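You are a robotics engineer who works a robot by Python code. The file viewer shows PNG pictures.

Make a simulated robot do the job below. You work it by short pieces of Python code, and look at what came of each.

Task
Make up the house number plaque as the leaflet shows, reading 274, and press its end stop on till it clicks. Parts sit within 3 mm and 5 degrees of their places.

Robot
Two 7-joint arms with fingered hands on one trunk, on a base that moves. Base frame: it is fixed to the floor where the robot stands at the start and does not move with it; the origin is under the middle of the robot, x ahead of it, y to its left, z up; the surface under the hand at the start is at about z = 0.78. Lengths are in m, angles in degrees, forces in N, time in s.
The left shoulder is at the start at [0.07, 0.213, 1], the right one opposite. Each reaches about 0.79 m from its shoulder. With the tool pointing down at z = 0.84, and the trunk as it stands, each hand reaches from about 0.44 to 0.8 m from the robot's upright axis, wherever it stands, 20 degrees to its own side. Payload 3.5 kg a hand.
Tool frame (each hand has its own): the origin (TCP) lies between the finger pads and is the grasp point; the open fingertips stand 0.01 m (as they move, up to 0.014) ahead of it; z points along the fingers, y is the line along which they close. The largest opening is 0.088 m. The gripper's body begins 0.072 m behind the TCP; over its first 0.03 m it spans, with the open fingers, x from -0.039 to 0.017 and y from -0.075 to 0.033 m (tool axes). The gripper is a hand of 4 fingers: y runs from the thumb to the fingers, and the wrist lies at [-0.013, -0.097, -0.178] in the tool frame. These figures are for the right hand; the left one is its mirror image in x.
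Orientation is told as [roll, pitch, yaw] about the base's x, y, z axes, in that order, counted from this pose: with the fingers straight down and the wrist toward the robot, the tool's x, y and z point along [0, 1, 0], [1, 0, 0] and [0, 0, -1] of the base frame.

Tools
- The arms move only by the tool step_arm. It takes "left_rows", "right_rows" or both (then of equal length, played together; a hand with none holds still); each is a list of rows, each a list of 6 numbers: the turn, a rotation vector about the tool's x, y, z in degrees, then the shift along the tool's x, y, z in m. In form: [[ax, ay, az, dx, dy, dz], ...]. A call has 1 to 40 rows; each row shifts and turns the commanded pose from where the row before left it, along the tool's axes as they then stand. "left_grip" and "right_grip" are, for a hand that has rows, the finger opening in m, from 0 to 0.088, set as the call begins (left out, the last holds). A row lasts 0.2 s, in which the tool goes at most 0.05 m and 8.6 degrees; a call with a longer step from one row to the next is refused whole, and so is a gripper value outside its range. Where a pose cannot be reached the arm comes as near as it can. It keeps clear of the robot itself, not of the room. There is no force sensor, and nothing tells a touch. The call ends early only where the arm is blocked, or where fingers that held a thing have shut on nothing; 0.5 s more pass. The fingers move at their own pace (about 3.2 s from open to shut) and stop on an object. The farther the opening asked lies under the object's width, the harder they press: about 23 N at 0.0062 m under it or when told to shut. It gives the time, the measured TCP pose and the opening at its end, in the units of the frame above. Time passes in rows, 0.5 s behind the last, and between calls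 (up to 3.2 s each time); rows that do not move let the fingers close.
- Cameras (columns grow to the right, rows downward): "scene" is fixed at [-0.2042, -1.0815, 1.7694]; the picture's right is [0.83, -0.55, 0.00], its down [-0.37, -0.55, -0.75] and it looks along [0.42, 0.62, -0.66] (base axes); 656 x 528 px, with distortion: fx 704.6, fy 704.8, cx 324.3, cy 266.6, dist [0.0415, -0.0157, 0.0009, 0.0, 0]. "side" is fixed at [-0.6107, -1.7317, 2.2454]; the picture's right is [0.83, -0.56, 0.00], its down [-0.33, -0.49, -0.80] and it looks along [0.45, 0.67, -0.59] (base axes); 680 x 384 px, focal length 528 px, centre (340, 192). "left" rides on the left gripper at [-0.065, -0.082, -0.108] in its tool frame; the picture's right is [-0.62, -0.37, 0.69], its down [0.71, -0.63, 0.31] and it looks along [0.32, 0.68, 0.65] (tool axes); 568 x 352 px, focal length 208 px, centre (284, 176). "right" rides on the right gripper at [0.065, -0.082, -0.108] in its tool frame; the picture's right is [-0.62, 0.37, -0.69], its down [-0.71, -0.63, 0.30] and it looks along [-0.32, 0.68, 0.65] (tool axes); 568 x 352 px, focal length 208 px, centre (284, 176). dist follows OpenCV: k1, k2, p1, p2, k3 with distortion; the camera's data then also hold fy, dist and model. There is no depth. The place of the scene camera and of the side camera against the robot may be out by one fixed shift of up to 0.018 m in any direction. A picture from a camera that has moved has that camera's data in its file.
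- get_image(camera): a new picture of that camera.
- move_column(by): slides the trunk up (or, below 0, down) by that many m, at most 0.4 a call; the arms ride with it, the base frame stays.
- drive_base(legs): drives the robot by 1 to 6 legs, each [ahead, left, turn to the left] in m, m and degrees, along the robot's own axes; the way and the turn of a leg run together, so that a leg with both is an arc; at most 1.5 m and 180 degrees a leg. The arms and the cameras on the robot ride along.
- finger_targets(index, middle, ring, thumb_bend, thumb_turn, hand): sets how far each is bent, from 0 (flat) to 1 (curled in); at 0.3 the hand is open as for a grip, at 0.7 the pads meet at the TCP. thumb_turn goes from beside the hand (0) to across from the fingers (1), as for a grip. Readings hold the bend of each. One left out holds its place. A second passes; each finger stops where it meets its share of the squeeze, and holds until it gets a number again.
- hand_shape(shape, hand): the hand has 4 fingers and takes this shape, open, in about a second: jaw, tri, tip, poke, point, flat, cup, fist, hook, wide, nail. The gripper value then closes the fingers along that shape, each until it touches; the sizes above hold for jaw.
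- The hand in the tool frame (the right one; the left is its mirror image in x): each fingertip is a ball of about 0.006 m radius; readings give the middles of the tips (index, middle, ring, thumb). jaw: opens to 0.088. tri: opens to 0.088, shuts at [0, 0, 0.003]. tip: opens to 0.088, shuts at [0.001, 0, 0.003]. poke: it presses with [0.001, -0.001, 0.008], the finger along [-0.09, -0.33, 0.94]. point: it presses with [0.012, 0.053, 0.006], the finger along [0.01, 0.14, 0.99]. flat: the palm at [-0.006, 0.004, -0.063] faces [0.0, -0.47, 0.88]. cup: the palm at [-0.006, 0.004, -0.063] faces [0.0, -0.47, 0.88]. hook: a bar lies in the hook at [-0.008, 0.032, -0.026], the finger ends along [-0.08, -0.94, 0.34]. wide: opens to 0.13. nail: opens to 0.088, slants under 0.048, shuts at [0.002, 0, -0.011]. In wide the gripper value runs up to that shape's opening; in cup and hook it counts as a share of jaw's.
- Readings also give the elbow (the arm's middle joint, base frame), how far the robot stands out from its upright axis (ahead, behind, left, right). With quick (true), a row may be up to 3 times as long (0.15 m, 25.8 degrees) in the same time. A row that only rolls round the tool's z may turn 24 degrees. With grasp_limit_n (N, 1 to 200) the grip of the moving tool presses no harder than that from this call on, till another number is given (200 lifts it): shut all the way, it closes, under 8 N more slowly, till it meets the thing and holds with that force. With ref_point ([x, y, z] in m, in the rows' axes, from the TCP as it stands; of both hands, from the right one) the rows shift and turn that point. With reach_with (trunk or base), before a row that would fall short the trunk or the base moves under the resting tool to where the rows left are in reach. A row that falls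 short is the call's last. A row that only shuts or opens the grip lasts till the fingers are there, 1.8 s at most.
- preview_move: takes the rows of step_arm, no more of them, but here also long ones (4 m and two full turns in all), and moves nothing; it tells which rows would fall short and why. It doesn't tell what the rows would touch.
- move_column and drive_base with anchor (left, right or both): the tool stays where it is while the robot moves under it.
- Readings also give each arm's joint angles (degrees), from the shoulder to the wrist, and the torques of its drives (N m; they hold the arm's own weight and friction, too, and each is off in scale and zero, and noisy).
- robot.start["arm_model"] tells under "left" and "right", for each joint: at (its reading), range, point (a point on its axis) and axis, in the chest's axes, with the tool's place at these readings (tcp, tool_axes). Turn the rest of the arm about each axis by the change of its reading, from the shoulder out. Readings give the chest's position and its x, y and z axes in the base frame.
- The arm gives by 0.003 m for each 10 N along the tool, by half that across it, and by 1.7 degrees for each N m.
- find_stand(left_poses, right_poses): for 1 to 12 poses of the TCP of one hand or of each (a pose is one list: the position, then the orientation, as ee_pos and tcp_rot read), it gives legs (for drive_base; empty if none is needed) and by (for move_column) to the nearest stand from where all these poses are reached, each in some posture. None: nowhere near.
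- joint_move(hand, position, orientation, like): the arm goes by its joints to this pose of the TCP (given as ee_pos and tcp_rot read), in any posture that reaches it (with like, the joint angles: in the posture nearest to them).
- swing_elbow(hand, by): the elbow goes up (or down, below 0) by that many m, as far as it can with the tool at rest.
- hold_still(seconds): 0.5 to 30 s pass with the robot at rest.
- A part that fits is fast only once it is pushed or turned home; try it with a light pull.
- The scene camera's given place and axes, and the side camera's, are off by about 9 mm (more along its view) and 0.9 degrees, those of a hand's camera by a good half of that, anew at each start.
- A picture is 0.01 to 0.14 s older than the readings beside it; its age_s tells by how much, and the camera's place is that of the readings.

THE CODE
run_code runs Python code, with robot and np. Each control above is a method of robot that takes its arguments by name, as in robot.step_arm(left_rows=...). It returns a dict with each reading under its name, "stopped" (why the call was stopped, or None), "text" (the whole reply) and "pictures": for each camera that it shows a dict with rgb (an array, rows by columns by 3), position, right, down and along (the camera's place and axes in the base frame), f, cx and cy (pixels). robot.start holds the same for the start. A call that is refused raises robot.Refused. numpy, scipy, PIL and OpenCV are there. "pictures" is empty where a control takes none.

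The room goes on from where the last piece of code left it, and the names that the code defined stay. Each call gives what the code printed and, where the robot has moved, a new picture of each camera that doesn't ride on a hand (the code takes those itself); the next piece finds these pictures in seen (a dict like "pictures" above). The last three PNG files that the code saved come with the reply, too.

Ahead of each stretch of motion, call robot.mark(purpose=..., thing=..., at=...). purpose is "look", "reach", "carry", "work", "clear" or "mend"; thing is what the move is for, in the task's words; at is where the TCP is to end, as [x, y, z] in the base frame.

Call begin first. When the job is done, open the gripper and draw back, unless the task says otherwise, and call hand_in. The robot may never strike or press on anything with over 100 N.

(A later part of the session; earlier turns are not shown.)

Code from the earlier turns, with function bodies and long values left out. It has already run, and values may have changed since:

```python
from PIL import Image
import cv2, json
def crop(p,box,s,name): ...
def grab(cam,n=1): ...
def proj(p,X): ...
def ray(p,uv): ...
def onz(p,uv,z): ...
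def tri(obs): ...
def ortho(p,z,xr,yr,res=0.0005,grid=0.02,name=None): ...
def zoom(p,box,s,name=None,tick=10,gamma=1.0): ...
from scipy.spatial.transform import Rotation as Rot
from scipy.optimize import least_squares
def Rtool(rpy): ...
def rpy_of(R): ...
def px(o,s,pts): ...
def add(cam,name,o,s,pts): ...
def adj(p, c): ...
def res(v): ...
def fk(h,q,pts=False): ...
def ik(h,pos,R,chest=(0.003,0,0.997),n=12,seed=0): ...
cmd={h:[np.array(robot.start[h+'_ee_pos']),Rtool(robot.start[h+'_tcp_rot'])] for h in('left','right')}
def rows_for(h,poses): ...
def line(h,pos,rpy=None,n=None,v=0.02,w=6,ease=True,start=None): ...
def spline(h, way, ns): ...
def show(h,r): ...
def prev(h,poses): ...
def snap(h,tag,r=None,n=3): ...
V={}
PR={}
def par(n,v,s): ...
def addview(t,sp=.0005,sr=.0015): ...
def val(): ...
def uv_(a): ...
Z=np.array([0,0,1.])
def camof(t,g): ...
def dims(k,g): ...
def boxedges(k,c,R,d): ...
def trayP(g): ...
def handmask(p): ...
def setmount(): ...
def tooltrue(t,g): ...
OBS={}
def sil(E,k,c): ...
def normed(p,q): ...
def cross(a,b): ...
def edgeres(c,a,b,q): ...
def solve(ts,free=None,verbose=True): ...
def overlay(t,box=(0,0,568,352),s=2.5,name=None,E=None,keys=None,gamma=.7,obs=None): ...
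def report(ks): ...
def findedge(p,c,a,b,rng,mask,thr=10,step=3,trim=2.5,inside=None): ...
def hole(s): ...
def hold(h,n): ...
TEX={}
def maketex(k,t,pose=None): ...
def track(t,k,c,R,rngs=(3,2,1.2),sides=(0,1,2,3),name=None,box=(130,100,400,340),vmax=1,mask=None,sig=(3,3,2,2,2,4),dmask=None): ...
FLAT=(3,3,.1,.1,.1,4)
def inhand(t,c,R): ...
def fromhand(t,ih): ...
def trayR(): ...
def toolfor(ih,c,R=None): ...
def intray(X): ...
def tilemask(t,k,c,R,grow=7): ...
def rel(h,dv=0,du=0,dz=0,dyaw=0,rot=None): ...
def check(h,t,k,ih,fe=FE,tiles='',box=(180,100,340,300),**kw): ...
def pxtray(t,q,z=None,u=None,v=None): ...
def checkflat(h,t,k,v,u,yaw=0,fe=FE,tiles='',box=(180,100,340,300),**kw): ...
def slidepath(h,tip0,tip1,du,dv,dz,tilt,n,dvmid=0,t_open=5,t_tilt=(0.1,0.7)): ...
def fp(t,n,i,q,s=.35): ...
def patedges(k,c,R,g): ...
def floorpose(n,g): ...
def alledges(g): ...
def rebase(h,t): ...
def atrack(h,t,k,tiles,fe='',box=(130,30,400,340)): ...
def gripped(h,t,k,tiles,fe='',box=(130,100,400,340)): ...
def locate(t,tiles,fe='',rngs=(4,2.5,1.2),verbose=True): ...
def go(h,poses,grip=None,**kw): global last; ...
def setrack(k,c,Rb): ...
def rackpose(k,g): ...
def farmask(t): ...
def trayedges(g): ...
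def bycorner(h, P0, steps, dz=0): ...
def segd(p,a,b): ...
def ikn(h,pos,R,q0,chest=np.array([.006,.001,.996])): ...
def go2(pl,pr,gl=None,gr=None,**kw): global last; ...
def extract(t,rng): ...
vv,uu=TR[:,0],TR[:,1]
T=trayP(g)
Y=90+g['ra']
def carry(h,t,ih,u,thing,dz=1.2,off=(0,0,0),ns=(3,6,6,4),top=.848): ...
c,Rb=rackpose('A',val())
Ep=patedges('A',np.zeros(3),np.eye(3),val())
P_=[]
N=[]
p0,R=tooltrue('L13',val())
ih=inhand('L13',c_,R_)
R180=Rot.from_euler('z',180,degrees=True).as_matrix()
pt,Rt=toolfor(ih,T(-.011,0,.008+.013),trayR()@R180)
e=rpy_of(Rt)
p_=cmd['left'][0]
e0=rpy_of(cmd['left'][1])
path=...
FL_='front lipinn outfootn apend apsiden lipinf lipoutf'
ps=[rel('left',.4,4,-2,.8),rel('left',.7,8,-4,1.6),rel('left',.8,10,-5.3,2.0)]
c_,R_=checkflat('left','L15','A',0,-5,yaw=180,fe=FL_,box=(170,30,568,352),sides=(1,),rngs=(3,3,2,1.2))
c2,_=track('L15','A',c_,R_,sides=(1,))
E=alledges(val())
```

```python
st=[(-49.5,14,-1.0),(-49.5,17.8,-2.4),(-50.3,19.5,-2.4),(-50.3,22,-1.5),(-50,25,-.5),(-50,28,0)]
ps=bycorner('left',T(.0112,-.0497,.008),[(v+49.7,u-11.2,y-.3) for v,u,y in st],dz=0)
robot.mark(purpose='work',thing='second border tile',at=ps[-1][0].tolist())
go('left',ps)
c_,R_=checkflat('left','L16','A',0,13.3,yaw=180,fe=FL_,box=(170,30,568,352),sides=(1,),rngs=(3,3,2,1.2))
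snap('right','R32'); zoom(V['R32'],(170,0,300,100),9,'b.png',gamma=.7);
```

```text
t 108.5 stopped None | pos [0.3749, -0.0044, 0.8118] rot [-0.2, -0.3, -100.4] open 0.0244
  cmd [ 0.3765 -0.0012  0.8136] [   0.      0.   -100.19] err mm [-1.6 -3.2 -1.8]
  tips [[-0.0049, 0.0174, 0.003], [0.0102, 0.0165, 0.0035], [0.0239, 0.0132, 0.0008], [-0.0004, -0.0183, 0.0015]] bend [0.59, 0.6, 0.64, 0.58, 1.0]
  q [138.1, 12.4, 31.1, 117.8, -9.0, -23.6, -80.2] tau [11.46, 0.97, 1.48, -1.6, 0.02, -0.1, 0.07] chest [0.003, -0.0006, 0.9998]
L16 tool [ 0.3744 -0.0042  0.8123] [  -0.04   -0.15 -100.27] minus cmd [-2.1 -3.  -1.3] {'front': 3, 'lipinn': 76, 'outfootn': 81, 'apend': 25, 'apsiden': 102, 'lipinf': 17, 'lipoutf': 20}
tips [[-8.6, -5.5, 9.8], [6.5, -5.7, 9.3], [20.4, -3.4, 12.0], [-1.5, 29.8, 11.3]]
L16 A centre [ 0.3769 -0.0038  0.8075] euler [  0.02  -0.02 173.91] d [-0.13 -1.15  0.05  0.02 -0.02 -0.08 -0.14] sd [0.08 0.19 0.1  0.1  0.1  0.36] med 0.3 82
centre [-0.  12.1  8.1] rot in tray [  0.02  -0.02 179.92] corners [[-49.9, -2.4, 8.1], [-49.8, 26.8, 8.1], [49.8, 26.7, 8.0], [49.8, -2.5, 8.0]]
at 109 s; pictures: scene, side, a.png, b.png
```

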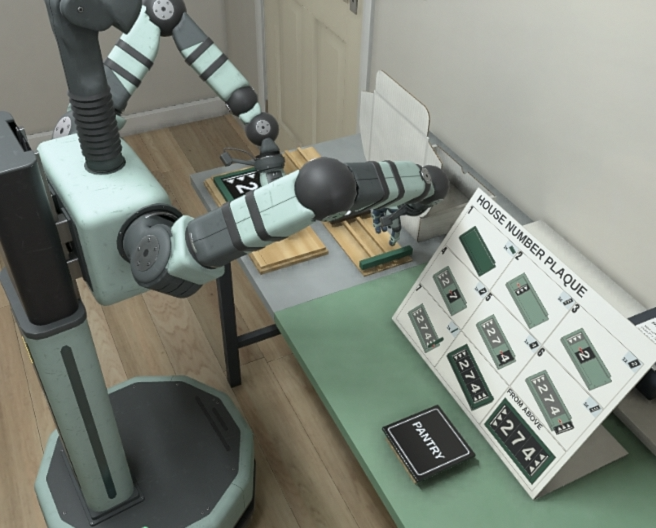

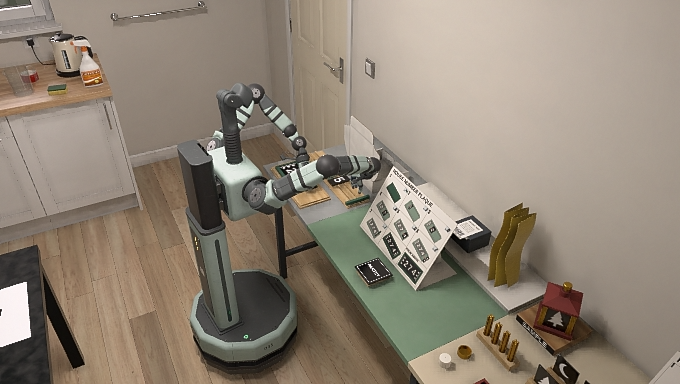

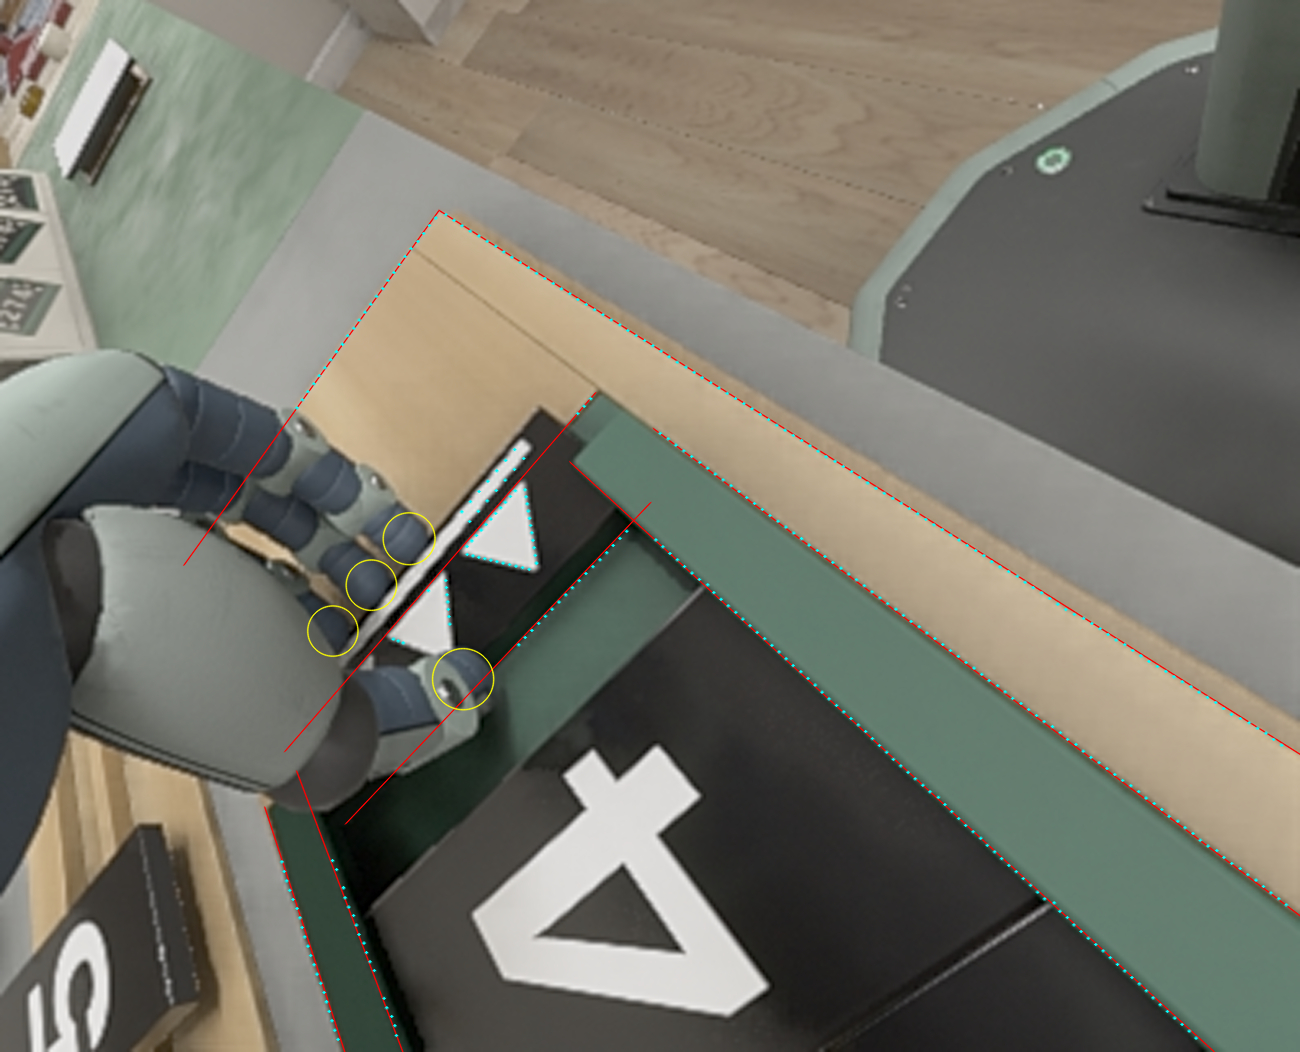

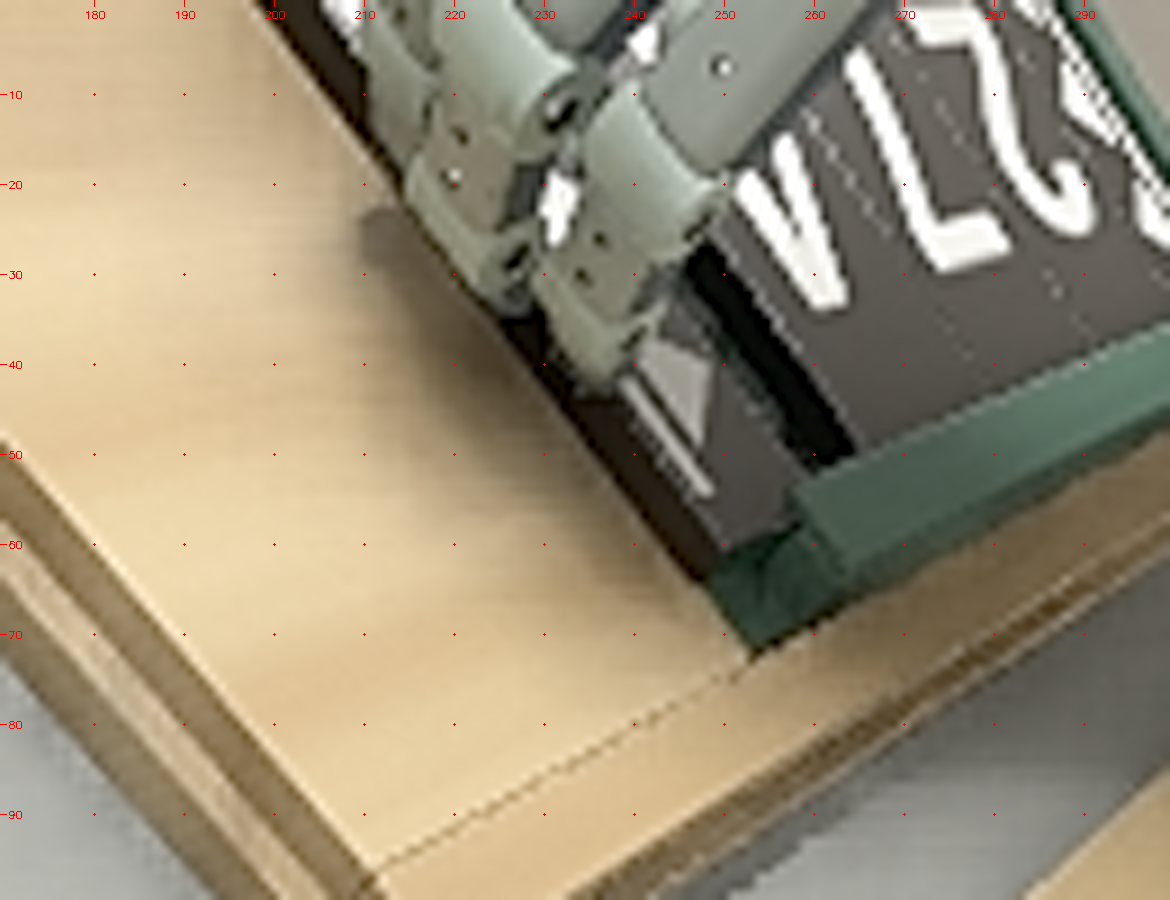

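```python
p,R=cmd['left']; tip0=np.array([.002,.017,.003]); tip1=np.array([.002,.0255,.003]); a0=p+R@tip0; path=[]
for du,tl,k in [(-2.5,3,.3),(-4,7,.6),(-3,11,.9),(1,14,1),(6,15,1),(11,15,1),(15.5,15,1),(18.5,15,1),(20.3,15,1)]:
    Ri=Rot.from_rotvec(vv*np.radians(tl)).as_matrix()@Rot.from_euler('z',3.5*tl/15,degrees=True).as_matrix()@R
    path.append((a0+(uu*du+vv*.7*tl/15)*.001-Ri@(tip0+(tip1-tip0)*k),Ri))
robot.mark(purpose='work',thing='second border tile',at=path[-1][0].tolist())
go('left',path,grip=0.04)
c_,R_=checkflat('left','L17','A',0,33,yaw=180,fe=FL_,box=(170,30,568,352),sides=(3,),rngs=(3,3,2,1.2))
for k,u in(('4',.0725),('7',.1225)):
    c2,_=track('L17',k,T(u,0,.008),trayR(),sig=FLAT,sides=()); print(intray(c2))
snap('right','R33'); zoom(V['R33'],(170,0,300,100),9,'b.png',gamma=.7);
```

```text
t 110.6 stopped None | pos [0.3773, 0.0233, 0.8173] rot [-0.1, 14.8, -96.9] open 0.0398
  cmd [0.3791 0.0257 0.8201] [ -0.18  15.   -96.71] err mm [-1.8 -2.4 -2.8]
  tips [[-0.0039, 0.0272, 0.0042], [0.0101, 0.0269, 0.0044], [0.0243, 0.0264, 0.0003], [-0.0009, -0.0269, 0.0033]] bend [0.51, 0.51, 0.52, 0.53, 1.0]
  q [145.8, 4.8, 31.4, 118.0, -0.7, -26.9, -73.0] tau [11.16, 3.02, 1.34, -2.69, -0.09, -0.17, -0.01] chest [0.0039, -0.0013, 0.9987]
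L17 tool [0.377  0.0232 0.8186] [  0.01  14.85 -96.76] minus cmd [-2.  -2.5 -1.5] {'front': 18, 'lipinn': 76, 'outfootn': 97, 'apend': 31, 'apsiden': 121, 'lipinf': 8, 'lipoutf': 19}
tips [[-7.0, 13.9, 8.1], [7.0, 14.0, 8.0], [21.2, 13.3, 12.1], [-3.3, 65.9, 22.9]]
L17 A centre [0.3794 0.0166 0.8075] euler [ -0.01   0.02 173.77] d [ 0.24 -0.31  0.01 -0.01  0.02 -0.22 -0.09] sd [0.08 0.09 0.1  0.1  0.1  0.18] med 0.21 105
centre [ 0.3 32.7  8. ] rot in tray [ -0.01   0.02 179.78] corners [[-49.6, 18.3, 8.0], [-49.5, 47.5, 8.0], [50.2, 47.1, 8.0], [50.0, 17.9, 8.0]]
L17 4 centre [0.3834 0.0571 0.8075] euler [ 0.   -0.   -6.21] d [ 0.2   0.9   0.01  0.   -0.   -0.2   0.05] sd [0.07 0.09 0.1  0.1  0.1  0.32] med 0.29 73
[ 0.1 73.4  8. ]
L17 7 centre [0.3884 0.107  0.8075] euler [-0.   -0.   -5.93] d [-0.13  1.13 -0.   -0.   -0.    0.08  0.09] sd [0.1  0.07 0.1  0.1  0.1  0.19] med 0.22 64
[ -0.2 123.6   8. ]
at 111 s; pictures: scene, side, a.png, b.png
```

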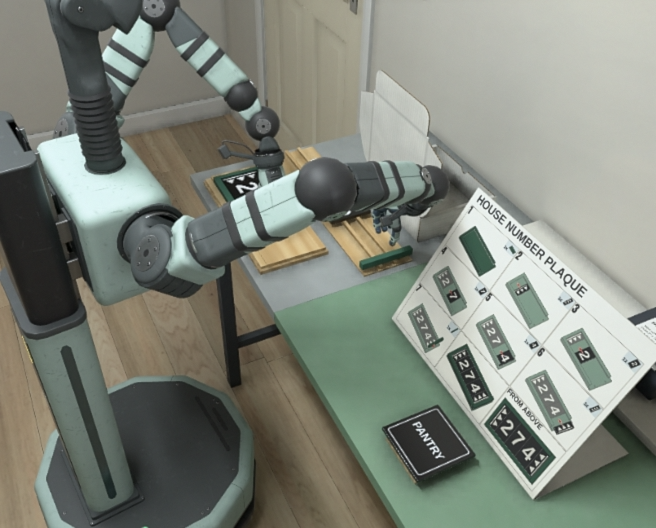

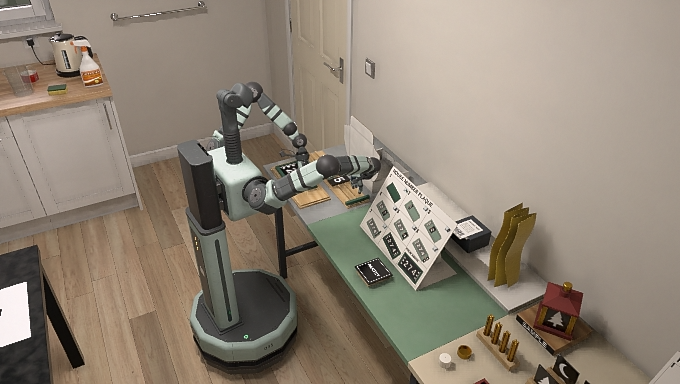

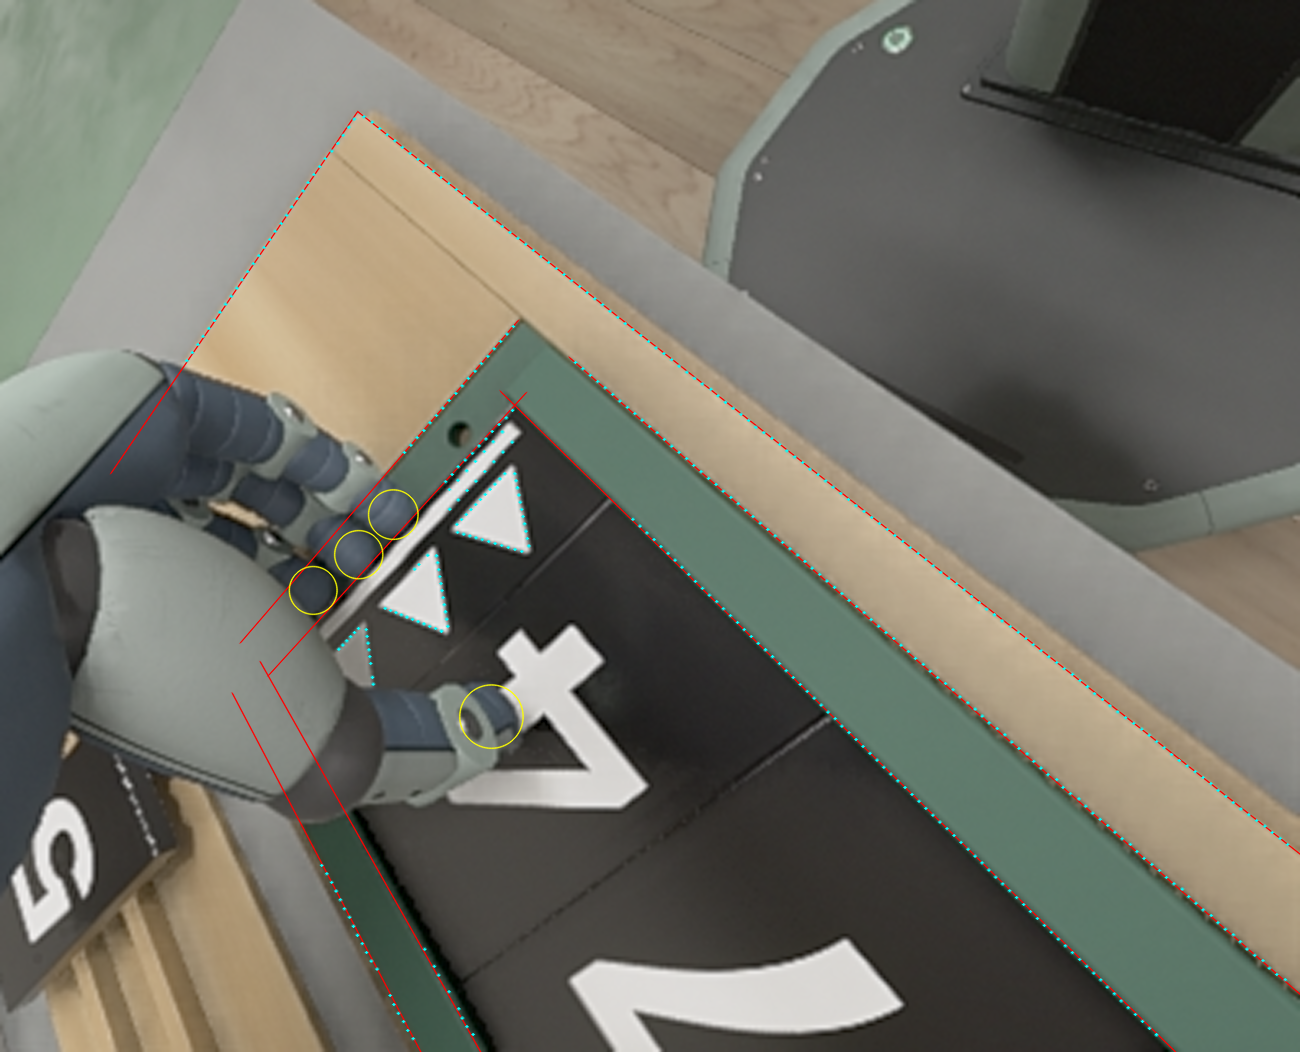

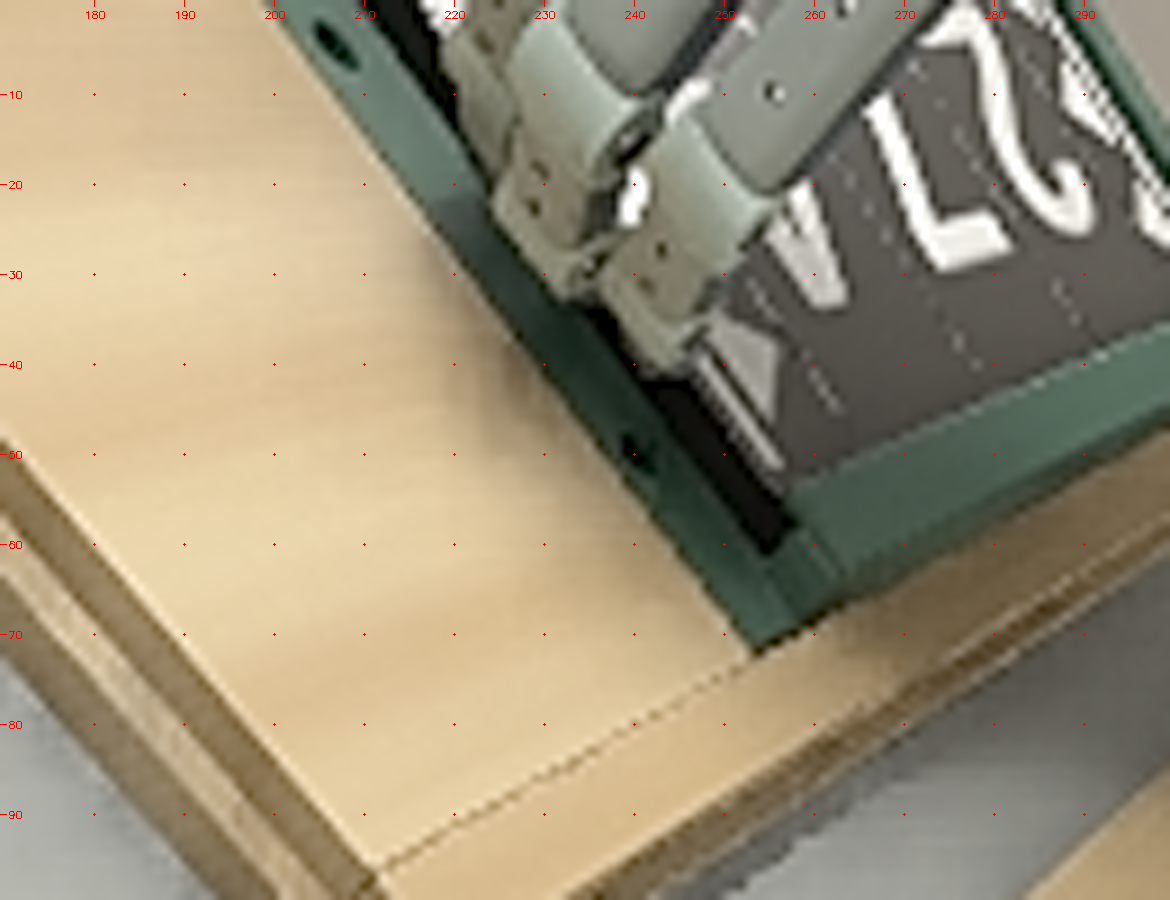

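```python
g=val(); cE,RE=rackpose('E',g); print(cE,dims('E',g))
E=alledges(g)
def pegedges(c,R,H_,Lp=.006,r=.0025):
    out={}
    for s in(-1,1):
        for j in(-1,1):
            a=c+R[:,0]*(s*.03+j*r)-R[:,2]*H_; out[('peg',s,j)]=(a,a-R[:,2]*Lp,None)
        out[('peg',s,0)]=(out[('peg',s,-1)][1],out[('peg',s,1)][1],None)
    return out
pe=pegedges(cE,RE,.0143); E.update(pe)
a=overlay('L5',(185,30,250,100),14,E=E,keys=list(pe)+[('E','t',3),('E','b',3),('E','t',1)],obs={}); b=zoom(V['L5'],(185,30,250,100),14,tick=0,gamma=.7)
Image.fromarray(np.hstack([a,b])).save('a.png')
im=ortho(camof('L14',g),g['zf'],(.31,.44),(-.04,.03),.0001,0,'b.png')
cam=camof('L14',g); 
for s in(-1,1):
    A_,B_=np.meshgrid(np.arange(-6,6,.05),np.arange(-6,6,.05)); X=T(.008,s*.03)+A_[...,None]*vv*.001+B_[...,None]*uu*.001; q=proj(cam,X).astype(np.float32)
    I=cv2.remap(V['L14']['rgb'].astype(np.float32),q[...,0],q[...,1],cv2.INTER_CUBIC); gr=I[...,1]-I[...,0]; r=np.hypot(A_,B_); th=(np.median(gr[(r>4.5)&(r<5.5)])+np.median(gr[r<1.5]))/2; m=(gr<th)&(r<4.8)
    print('hole',s*30+A_[m].mean(),8+B_[m].mean(),'dia',2*np.sqrt(m.sum()*.0025/np.pi))
```

```text
[ 0.52663696 -0.20843454  0.81005861] (np.float64(0.12112118062599647), np.float64(0.014252840957440454), np.float64(0.01357546289667916))
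hole -31.12686079799608 7.92789407765251 dia 5.96495423935709
hole 28.79819072747831 7.030410855635112 dia 6.497984795479275
at 111 s; pictures: a.png, b.png
```

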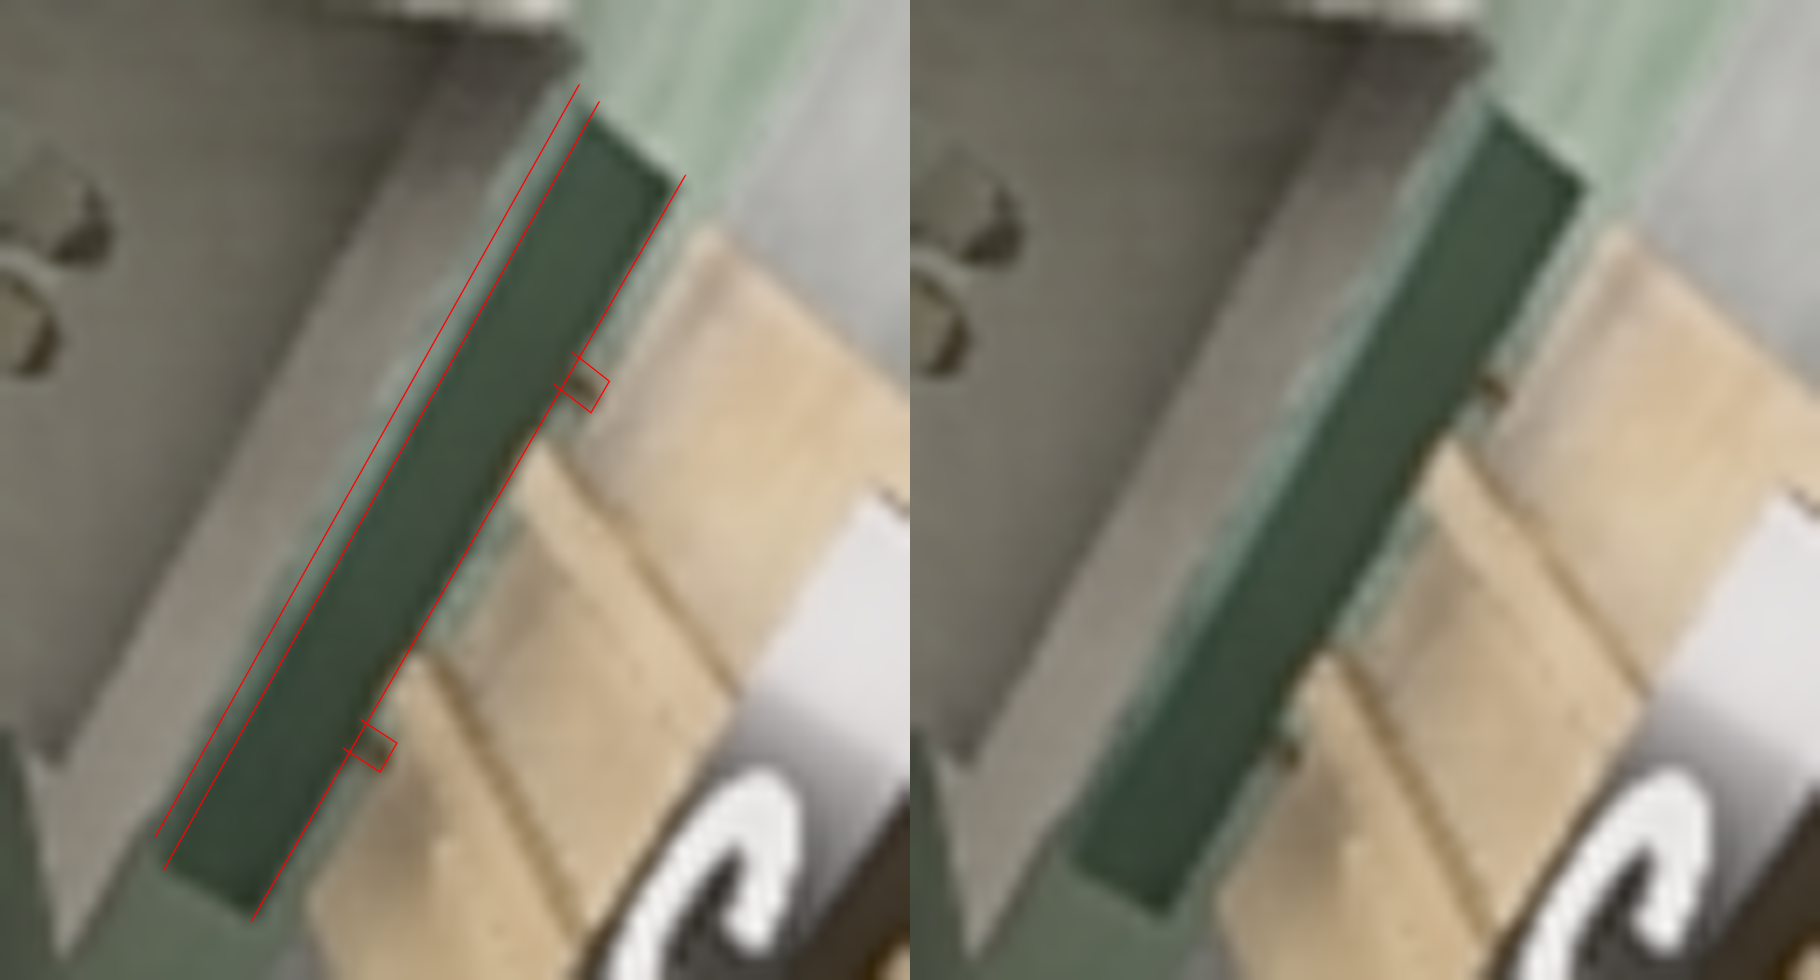

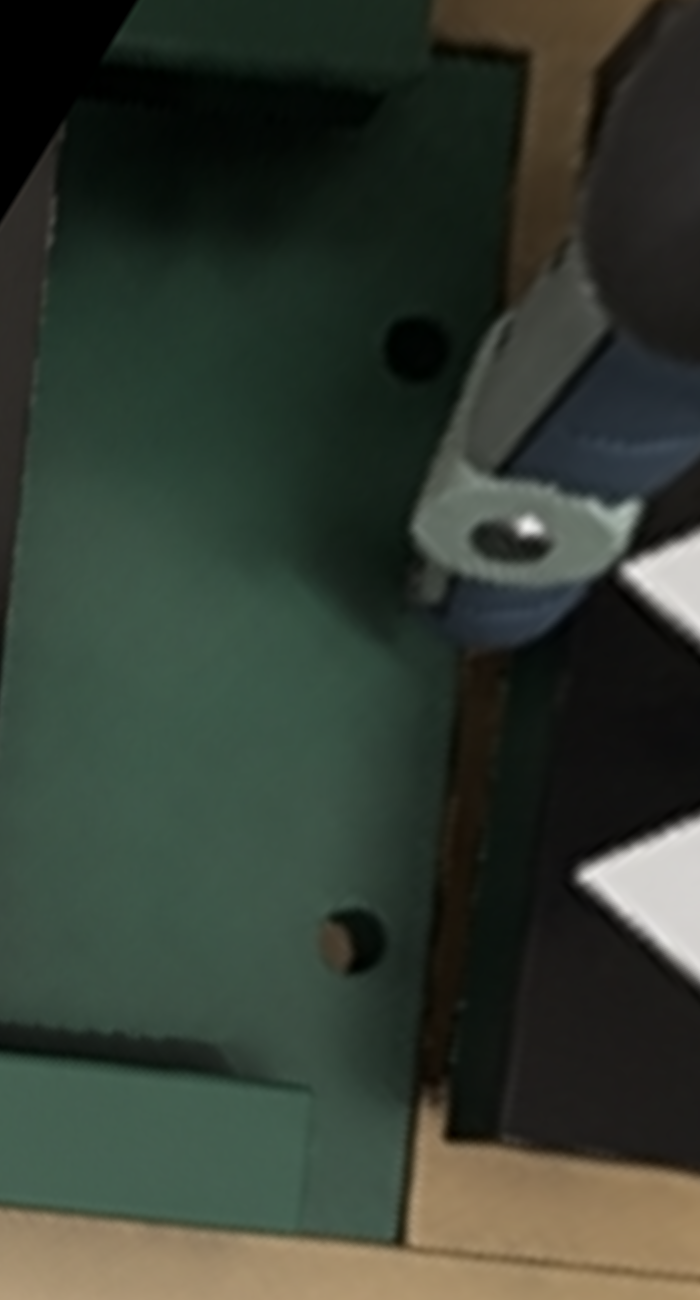

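```python
locate('R33','15E','lipinf lipendf apsidef apend'); rebase('right','R33'); rebase('left','L17')
p_=cmd['left'][0]; a=p_-uu*.004+Z*.018; w=T(.125,.05,.055)
pl=spline('left',[[*a,0,13.5,-96.5],[*w,0,0,-96]],[3,8])
tgt=cE-vv*.003+uu*.0008; tgt[2]=cE[2]+.0005; YE=Y+1.5
pr=spline('right',[[tgt[0],tgt[1],.828,0,0,YE],[*tgt,0,0,YE]],[6,5])
robot.mark(purpose='reach',thing='end stop',at=tgt.tolist())
go2(pl,pr,None,None)
atrack('right','R34','E','15E','lipinf lipendf apsidef apend front',box=(110,20,400,350))
snap('left','L18'); locate('L18','15','front lipinn lipoutn apend apsiden lipinf lipoutf'); overlay('L18',(150,0,568,352),3.2,'b.png');
```

```text
R33 tool [ 0.5224 -0.2062  0.8612] [ 0.16 -0.07 85.12] minus cmd [ 1.4 -2.2 -0.8] {'lipinf': 17, 'lipendf': 4, 'apsidef': 19, 'apend': 45}
t 113.8 stopped None | pos [0.4388, 0.1037, 0.8539] rot [-0.1, 0.2, -95.9] open 0.0386
  cmd [0.4385 0.1032 0.8545] [  0.   0. -96.] err mm [ 0.3  0.5 -0.6]
  tips [[-0.0045, 0.0264, 0.0036], [0.0091, 0.0261, 0.0038], [0.0243, 0.0264, 0.0003], [-0.0009, -0.0269, 0.0033]] bend [0.51, 0.51, 0.52, 0.53, 1.0]
  q [143.9, 23.6, 19.6, 108.7, -8.8, -41.6, -86.4] tau [11.79, -2.02, 3.0, -3.34, -0.8, 0.02, 0.1] chest [0.0031, -0.0006, 0.9979]
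t 113.8 stopped None | pos [0.5233, -0.2064, 0.8115] rot [0.2, 0.0, 85.9] open 0.0321
  cmd [ 0.5237 -0.2073  0.8106] [ 0.    0.   85.42] err mm [-0.4  0.9  0.9]
  tips [[0.0046, 0.0218, 0.0027], [-0.0087, 0.0221, 0.003], [-0.0227, 0.0229, -0.0001], [0.0, -0.022, 0.0029]] bend [0.55, 0.55, 0.55, 0.55, 1.0]
  q [130.4, 32.9, 19.7, 87.7, -1.1, -49.3, -95.6] tau [12.91, -3.07, 3.84, -3.78, -0.9, -0.07, 0.14] chest [0.0031, -0.0006, 0.9979]
R34 tool [ 0.5235 -0.2055  0.8102] [ 0.28 -0.1  85.62] minus cmd [-0.2  1.8 -0.3] {'lipinf': 14, 'lipendf': 6, 'apsidef': 31, 'apend': 30, 'front': 16}
tool in tile frame [-3.4  2.6  0.2] tips [[-8.7, 24.2, -2.5], [4.6, 24.9, -2.8], [18.6, 26.1, 0.2], [-2.8, -19.4, -2.8]]
L18 tool [0.4389 0.1039 0.854 ] [ -0.15   0.33 -95.84] minus cmd [ 0.4  0.7 -0.5] {'front': 34, 'lipinn': 73, 'lipoutn': 80, 'apend': 34, 'apsiden': 81, 'lipinf': 76, 'lipoutf': 36}
at 114 s; pictures: scene, side, a.png, b.png
```

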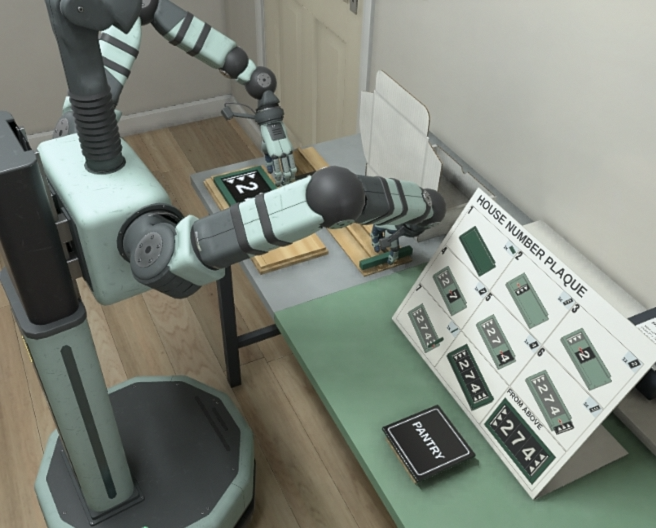

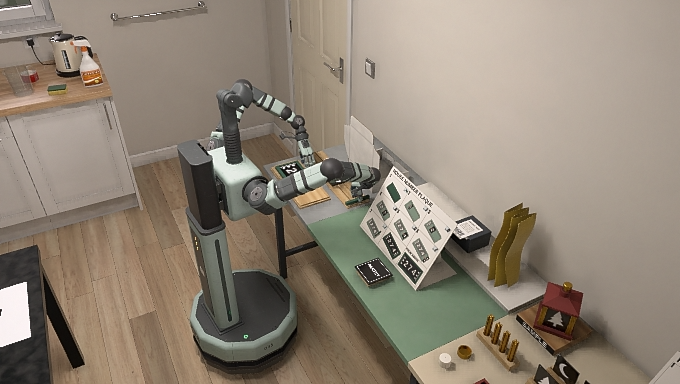

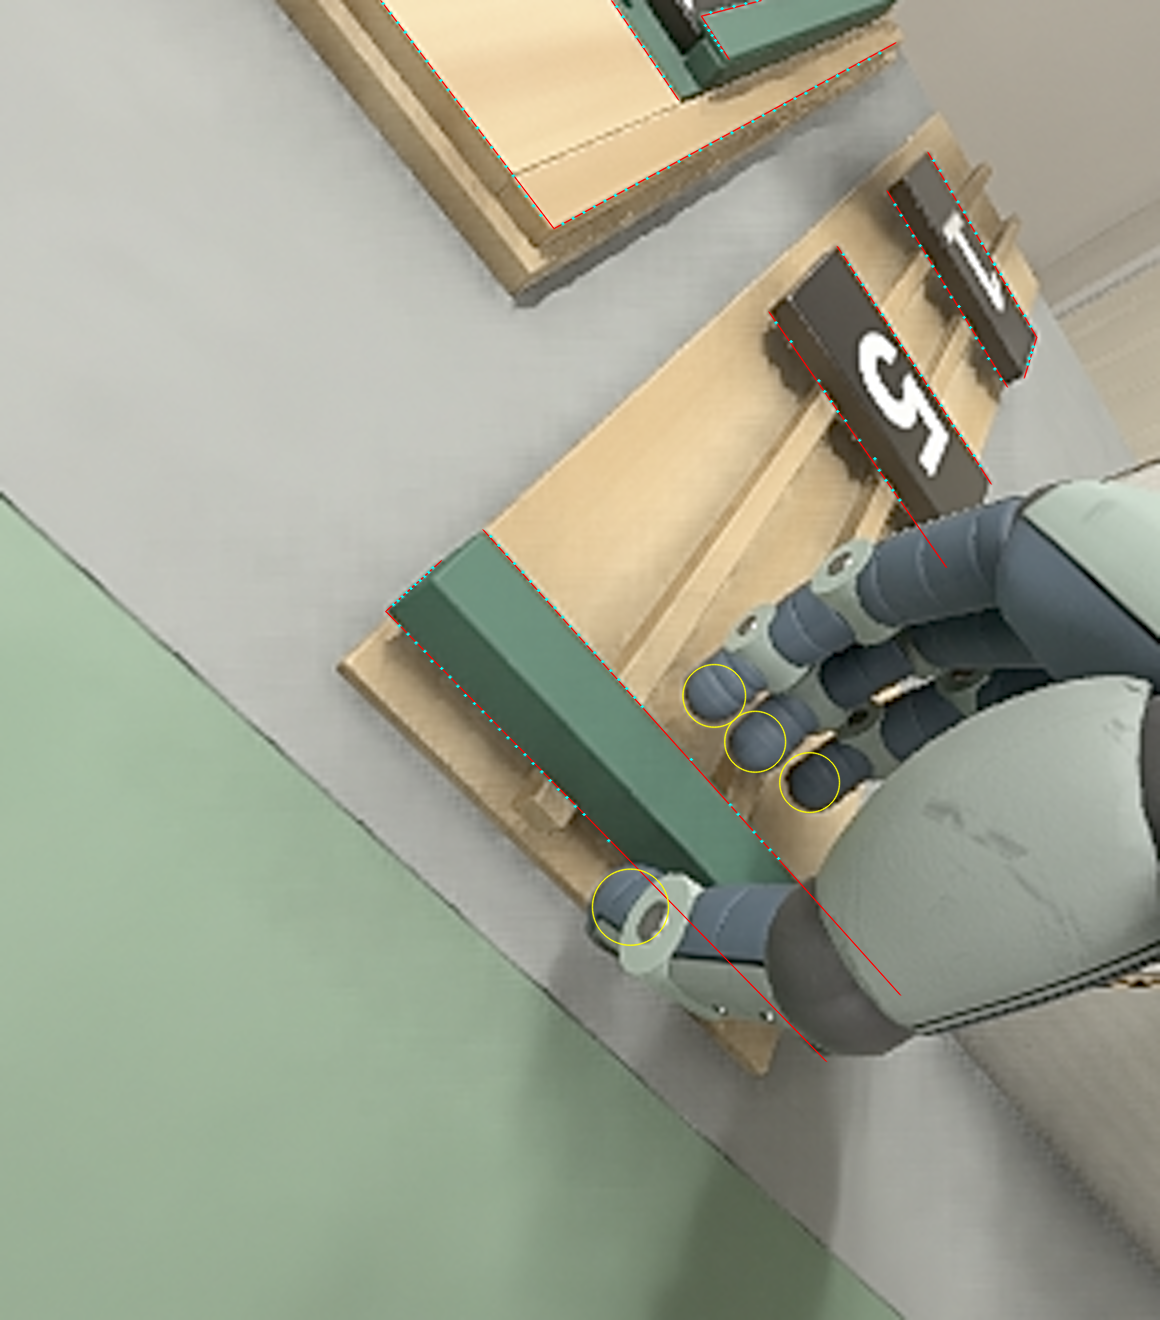

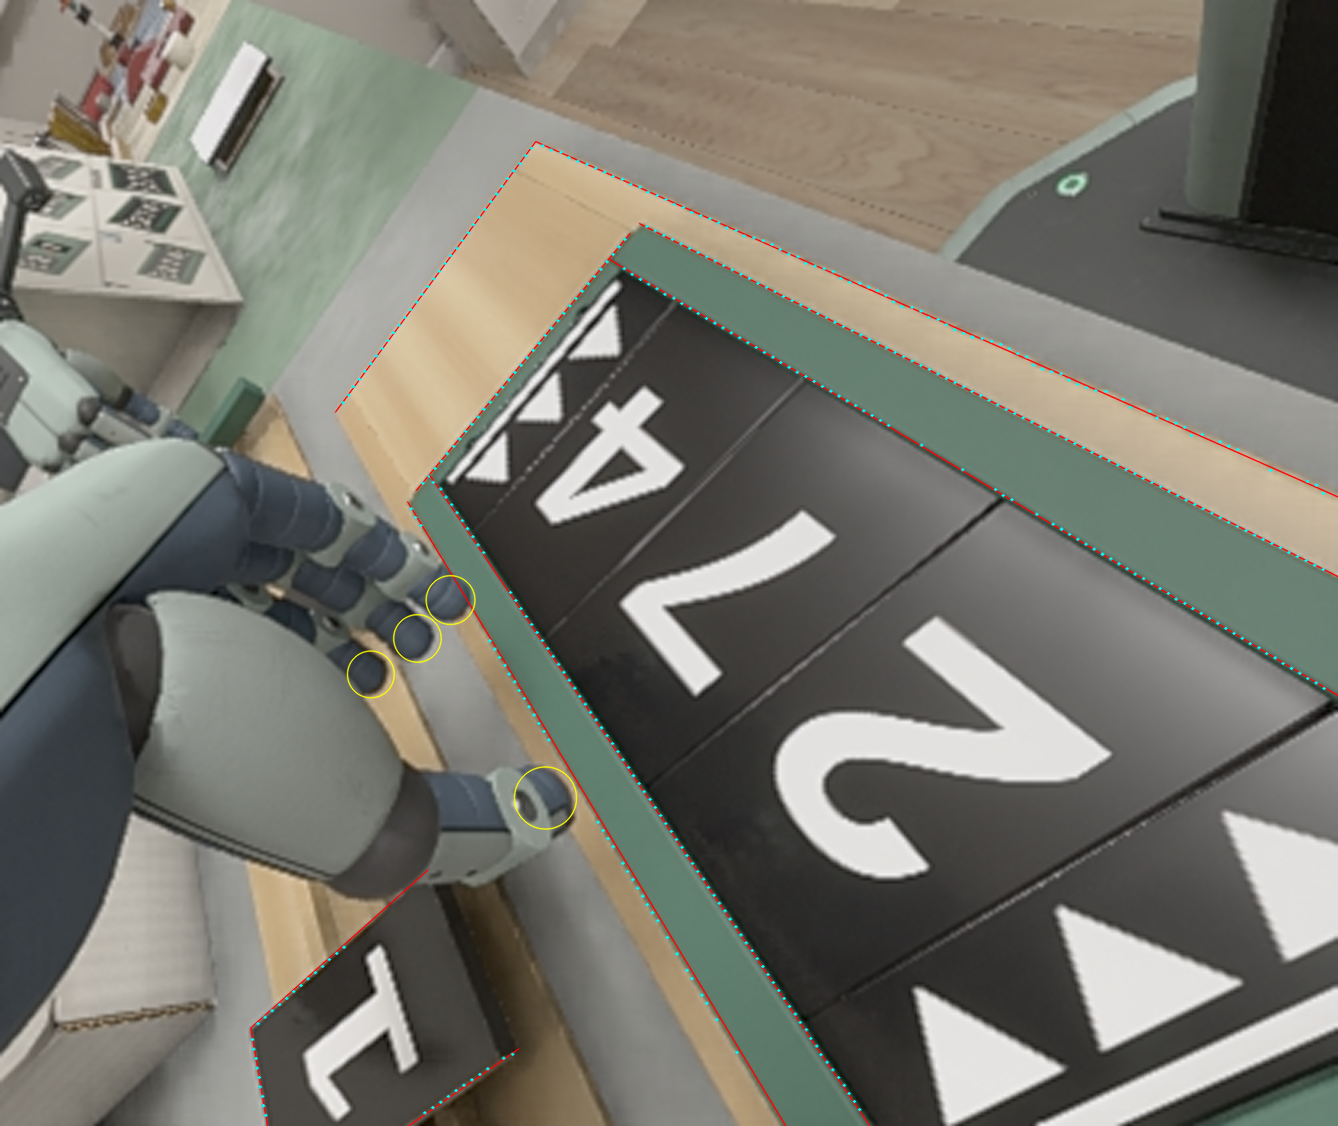

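```python
def Eedges(t,c,R,rng,mask=None,keys=None):
    g=val(); cam=camof(t,g); E=boxedges('E',c,R,dims('E',g)); m=handmask(V[t]); m=m if mask is None else m|mask
    ks=keys or list(set(sil(E,'E',cam)+[('E','t',1),('E','t',3)]))
    return {k:q for k in ks for q in [findedge(V[t],cam,*E[k][:2],rng,m,thr=7)] if len(q)}
ES=['R0','R1','R2','R3','R27','R34']; PR['EH'][1:]=[.0145,.002]
for it in range(2):
    for t in ES:
        if t in('R27','R34'): extract(t,1.3)
        if t not in('R0','R1'): OBS[t].update(Eedges(t,*rackpose('E',val()),1.8))
    solve(ES,'Eu Ev Ea ze EL EW EH'.split()+[f'{t}_{i}' for t in ES for i in range(6)])
report('Eu Ev Ea ze EL EW EH zt'.split()); overlay('R34',(190,130,330,300),7,'b.png'); overlay('R3',(130,180,350,352),6,'c.png')
go('right',[rel('right',.5,-1.8,-1.2)]*5,grip=0.0,grasp_limit_n=10)
snap('right','R35'); locate('R35','15','lipinf lipendf apsidef apend front')
def trackE(ts,c,R,sig=(3,3,2,6,2,4),rngs=(3,2.5,1.5,1.2),masks={},keys={}):
    g=val(); d=dims('E',g); c0,R0_=c,R; x=np.zeros(6); pose=lambda x:(c0+x[:3]*.001,R0_@Rot.from_rotvec(x[3:6],degrees=True).as_matrix()); C={t:camof(t,g) for t in ts}
    for rng in rngs:
        eo={t:Eedges(t,c,R,rng if t[0]=='R' else min(rng,2),masks.get(t),keys.get(t)) for t in ts}
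        def f(x):
            E=boxedges('E',*pose(x),d); r=[]
            for t in ts:
                for k,q in eo[t].items():
                    e=edgeres(C[t],*E[k][:2],q)/.4; r.append(np.sign(e)*np.sqrt(np.log1p(e*e))*min(1,np.sqrt(8/len(q))))
            return np.concatenate(r+[x/np.array(sig)])
        s_=least_squares(f,x); x=s_.x; c,R=pose(x)
    sd=np.sqrt(np.diag(np.linalg.inv(s_.jac.T@s_.jac))); global EO; EO=eo
    print(ts,'d',np.round(x,2),'sd',np.round(sd,2),'cost',round(s_.cost,1),'| top centre',intray(c),'rot in tray',np.round(Rot.from_matrix(trayR().T@R).as_euler('xyz',degrees=True),2),'peg tips',intray([c+R[:,0]*s*.03-R[:,2]*(d[2]+.005) for s in(-1,1)]).tolist())
    return c,R
def showE(t,c,R,box,s,name):
    E=alledges(val()); E.update(boxedges('E',c,R,dims('E',val()))); o={k:q for k,q in OBS[t].items() if k[0]=='F'}; o.update(EO.get(t,{}))
    overlay(t,box,s,name,E=E,keys=list(o)+[('E','t',2),('E','t',0)],obs=o)
c_,R_=trackE(['R35'],*rackpose('E',val()),sig=(2,3,.7,6,.5,4)); showE('R35',c_,R_,(180,120,360,310),6,'a.png')
p0,R=tooltrue('R35',val()); print('tips',np.round((p0+V['R35']['tips']@R.T-c_)@R_*1000,1).tolist()); ih=inhand('R35',c_,R_)
```

```text
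cost 149.6 2585
cost 149.9 2577
Eu=-0.2521(0.0001), Ev=-0.0003(0.0001), Ea=-0.0445(0.0587), ze=0.8103(0.0002), EL=0.1207(0.0002), EW=0.0138(0.0001), EH=0.0151(0.0002), zt=0.8038(0.0007)
t 115.3 stopped None | pos [0.5239, -0.2074, 0.8085] rot [0.2, 0.0, 85.9] open 0.0099
  cmd [ 0.524  -0.2092  0.8094] [ 0.    0.   85.42] err mm [-0.1  1.8 -0.9]
  tips [[0.0051, 0.0104, 0.003], [-0.0093, 0.0088, 0.0037], [-0.0241, 0.007, 0.0003], [0.0009, -0.0141, 0.0025]] bend [0.66, 0.67, 0.69, 0.64, 1.0]
  q [130.2, 32.9, 19.6, 87.5, -1.2, -49.4, -95.8] tau [12.54, -3.11, 3.88, -3.85, -0.95, 0.02, 0.11] chest [0.0031, -0.0006, 0.9979]
R35 tool [ 0.5242 -0.2066  0.8088] [ 0.28 -0.02 85.68] minus cmd [ 0.2  2.6 -0.6] {'lipinf': 14, 'lipendf': 6, 'apsidef': 31, 'apend': 29, 'front': 15}
['R35'] d [ 0.24  2.22  0.51 -4.16  0.08  2.13] sd [0.17 0.55 0.62 0.95 0.49 0.57] cost 9.8 | top centre [ 170.2 -173.3   11.4] rot in tray [-4.16  0.16  2.  ] peg tips [[140.2, -175.8, -8.5], [200.2, -173.7, -8.7]]
tips [[-7.6, 10.1, -4.4], [6.8, 8.5, -5.2], [21.6, 6.4, -2.0], [-3.5, -14.4, -5.6]]
at 115 s; pictures: scene, side, b.png, c.png, a.png
```

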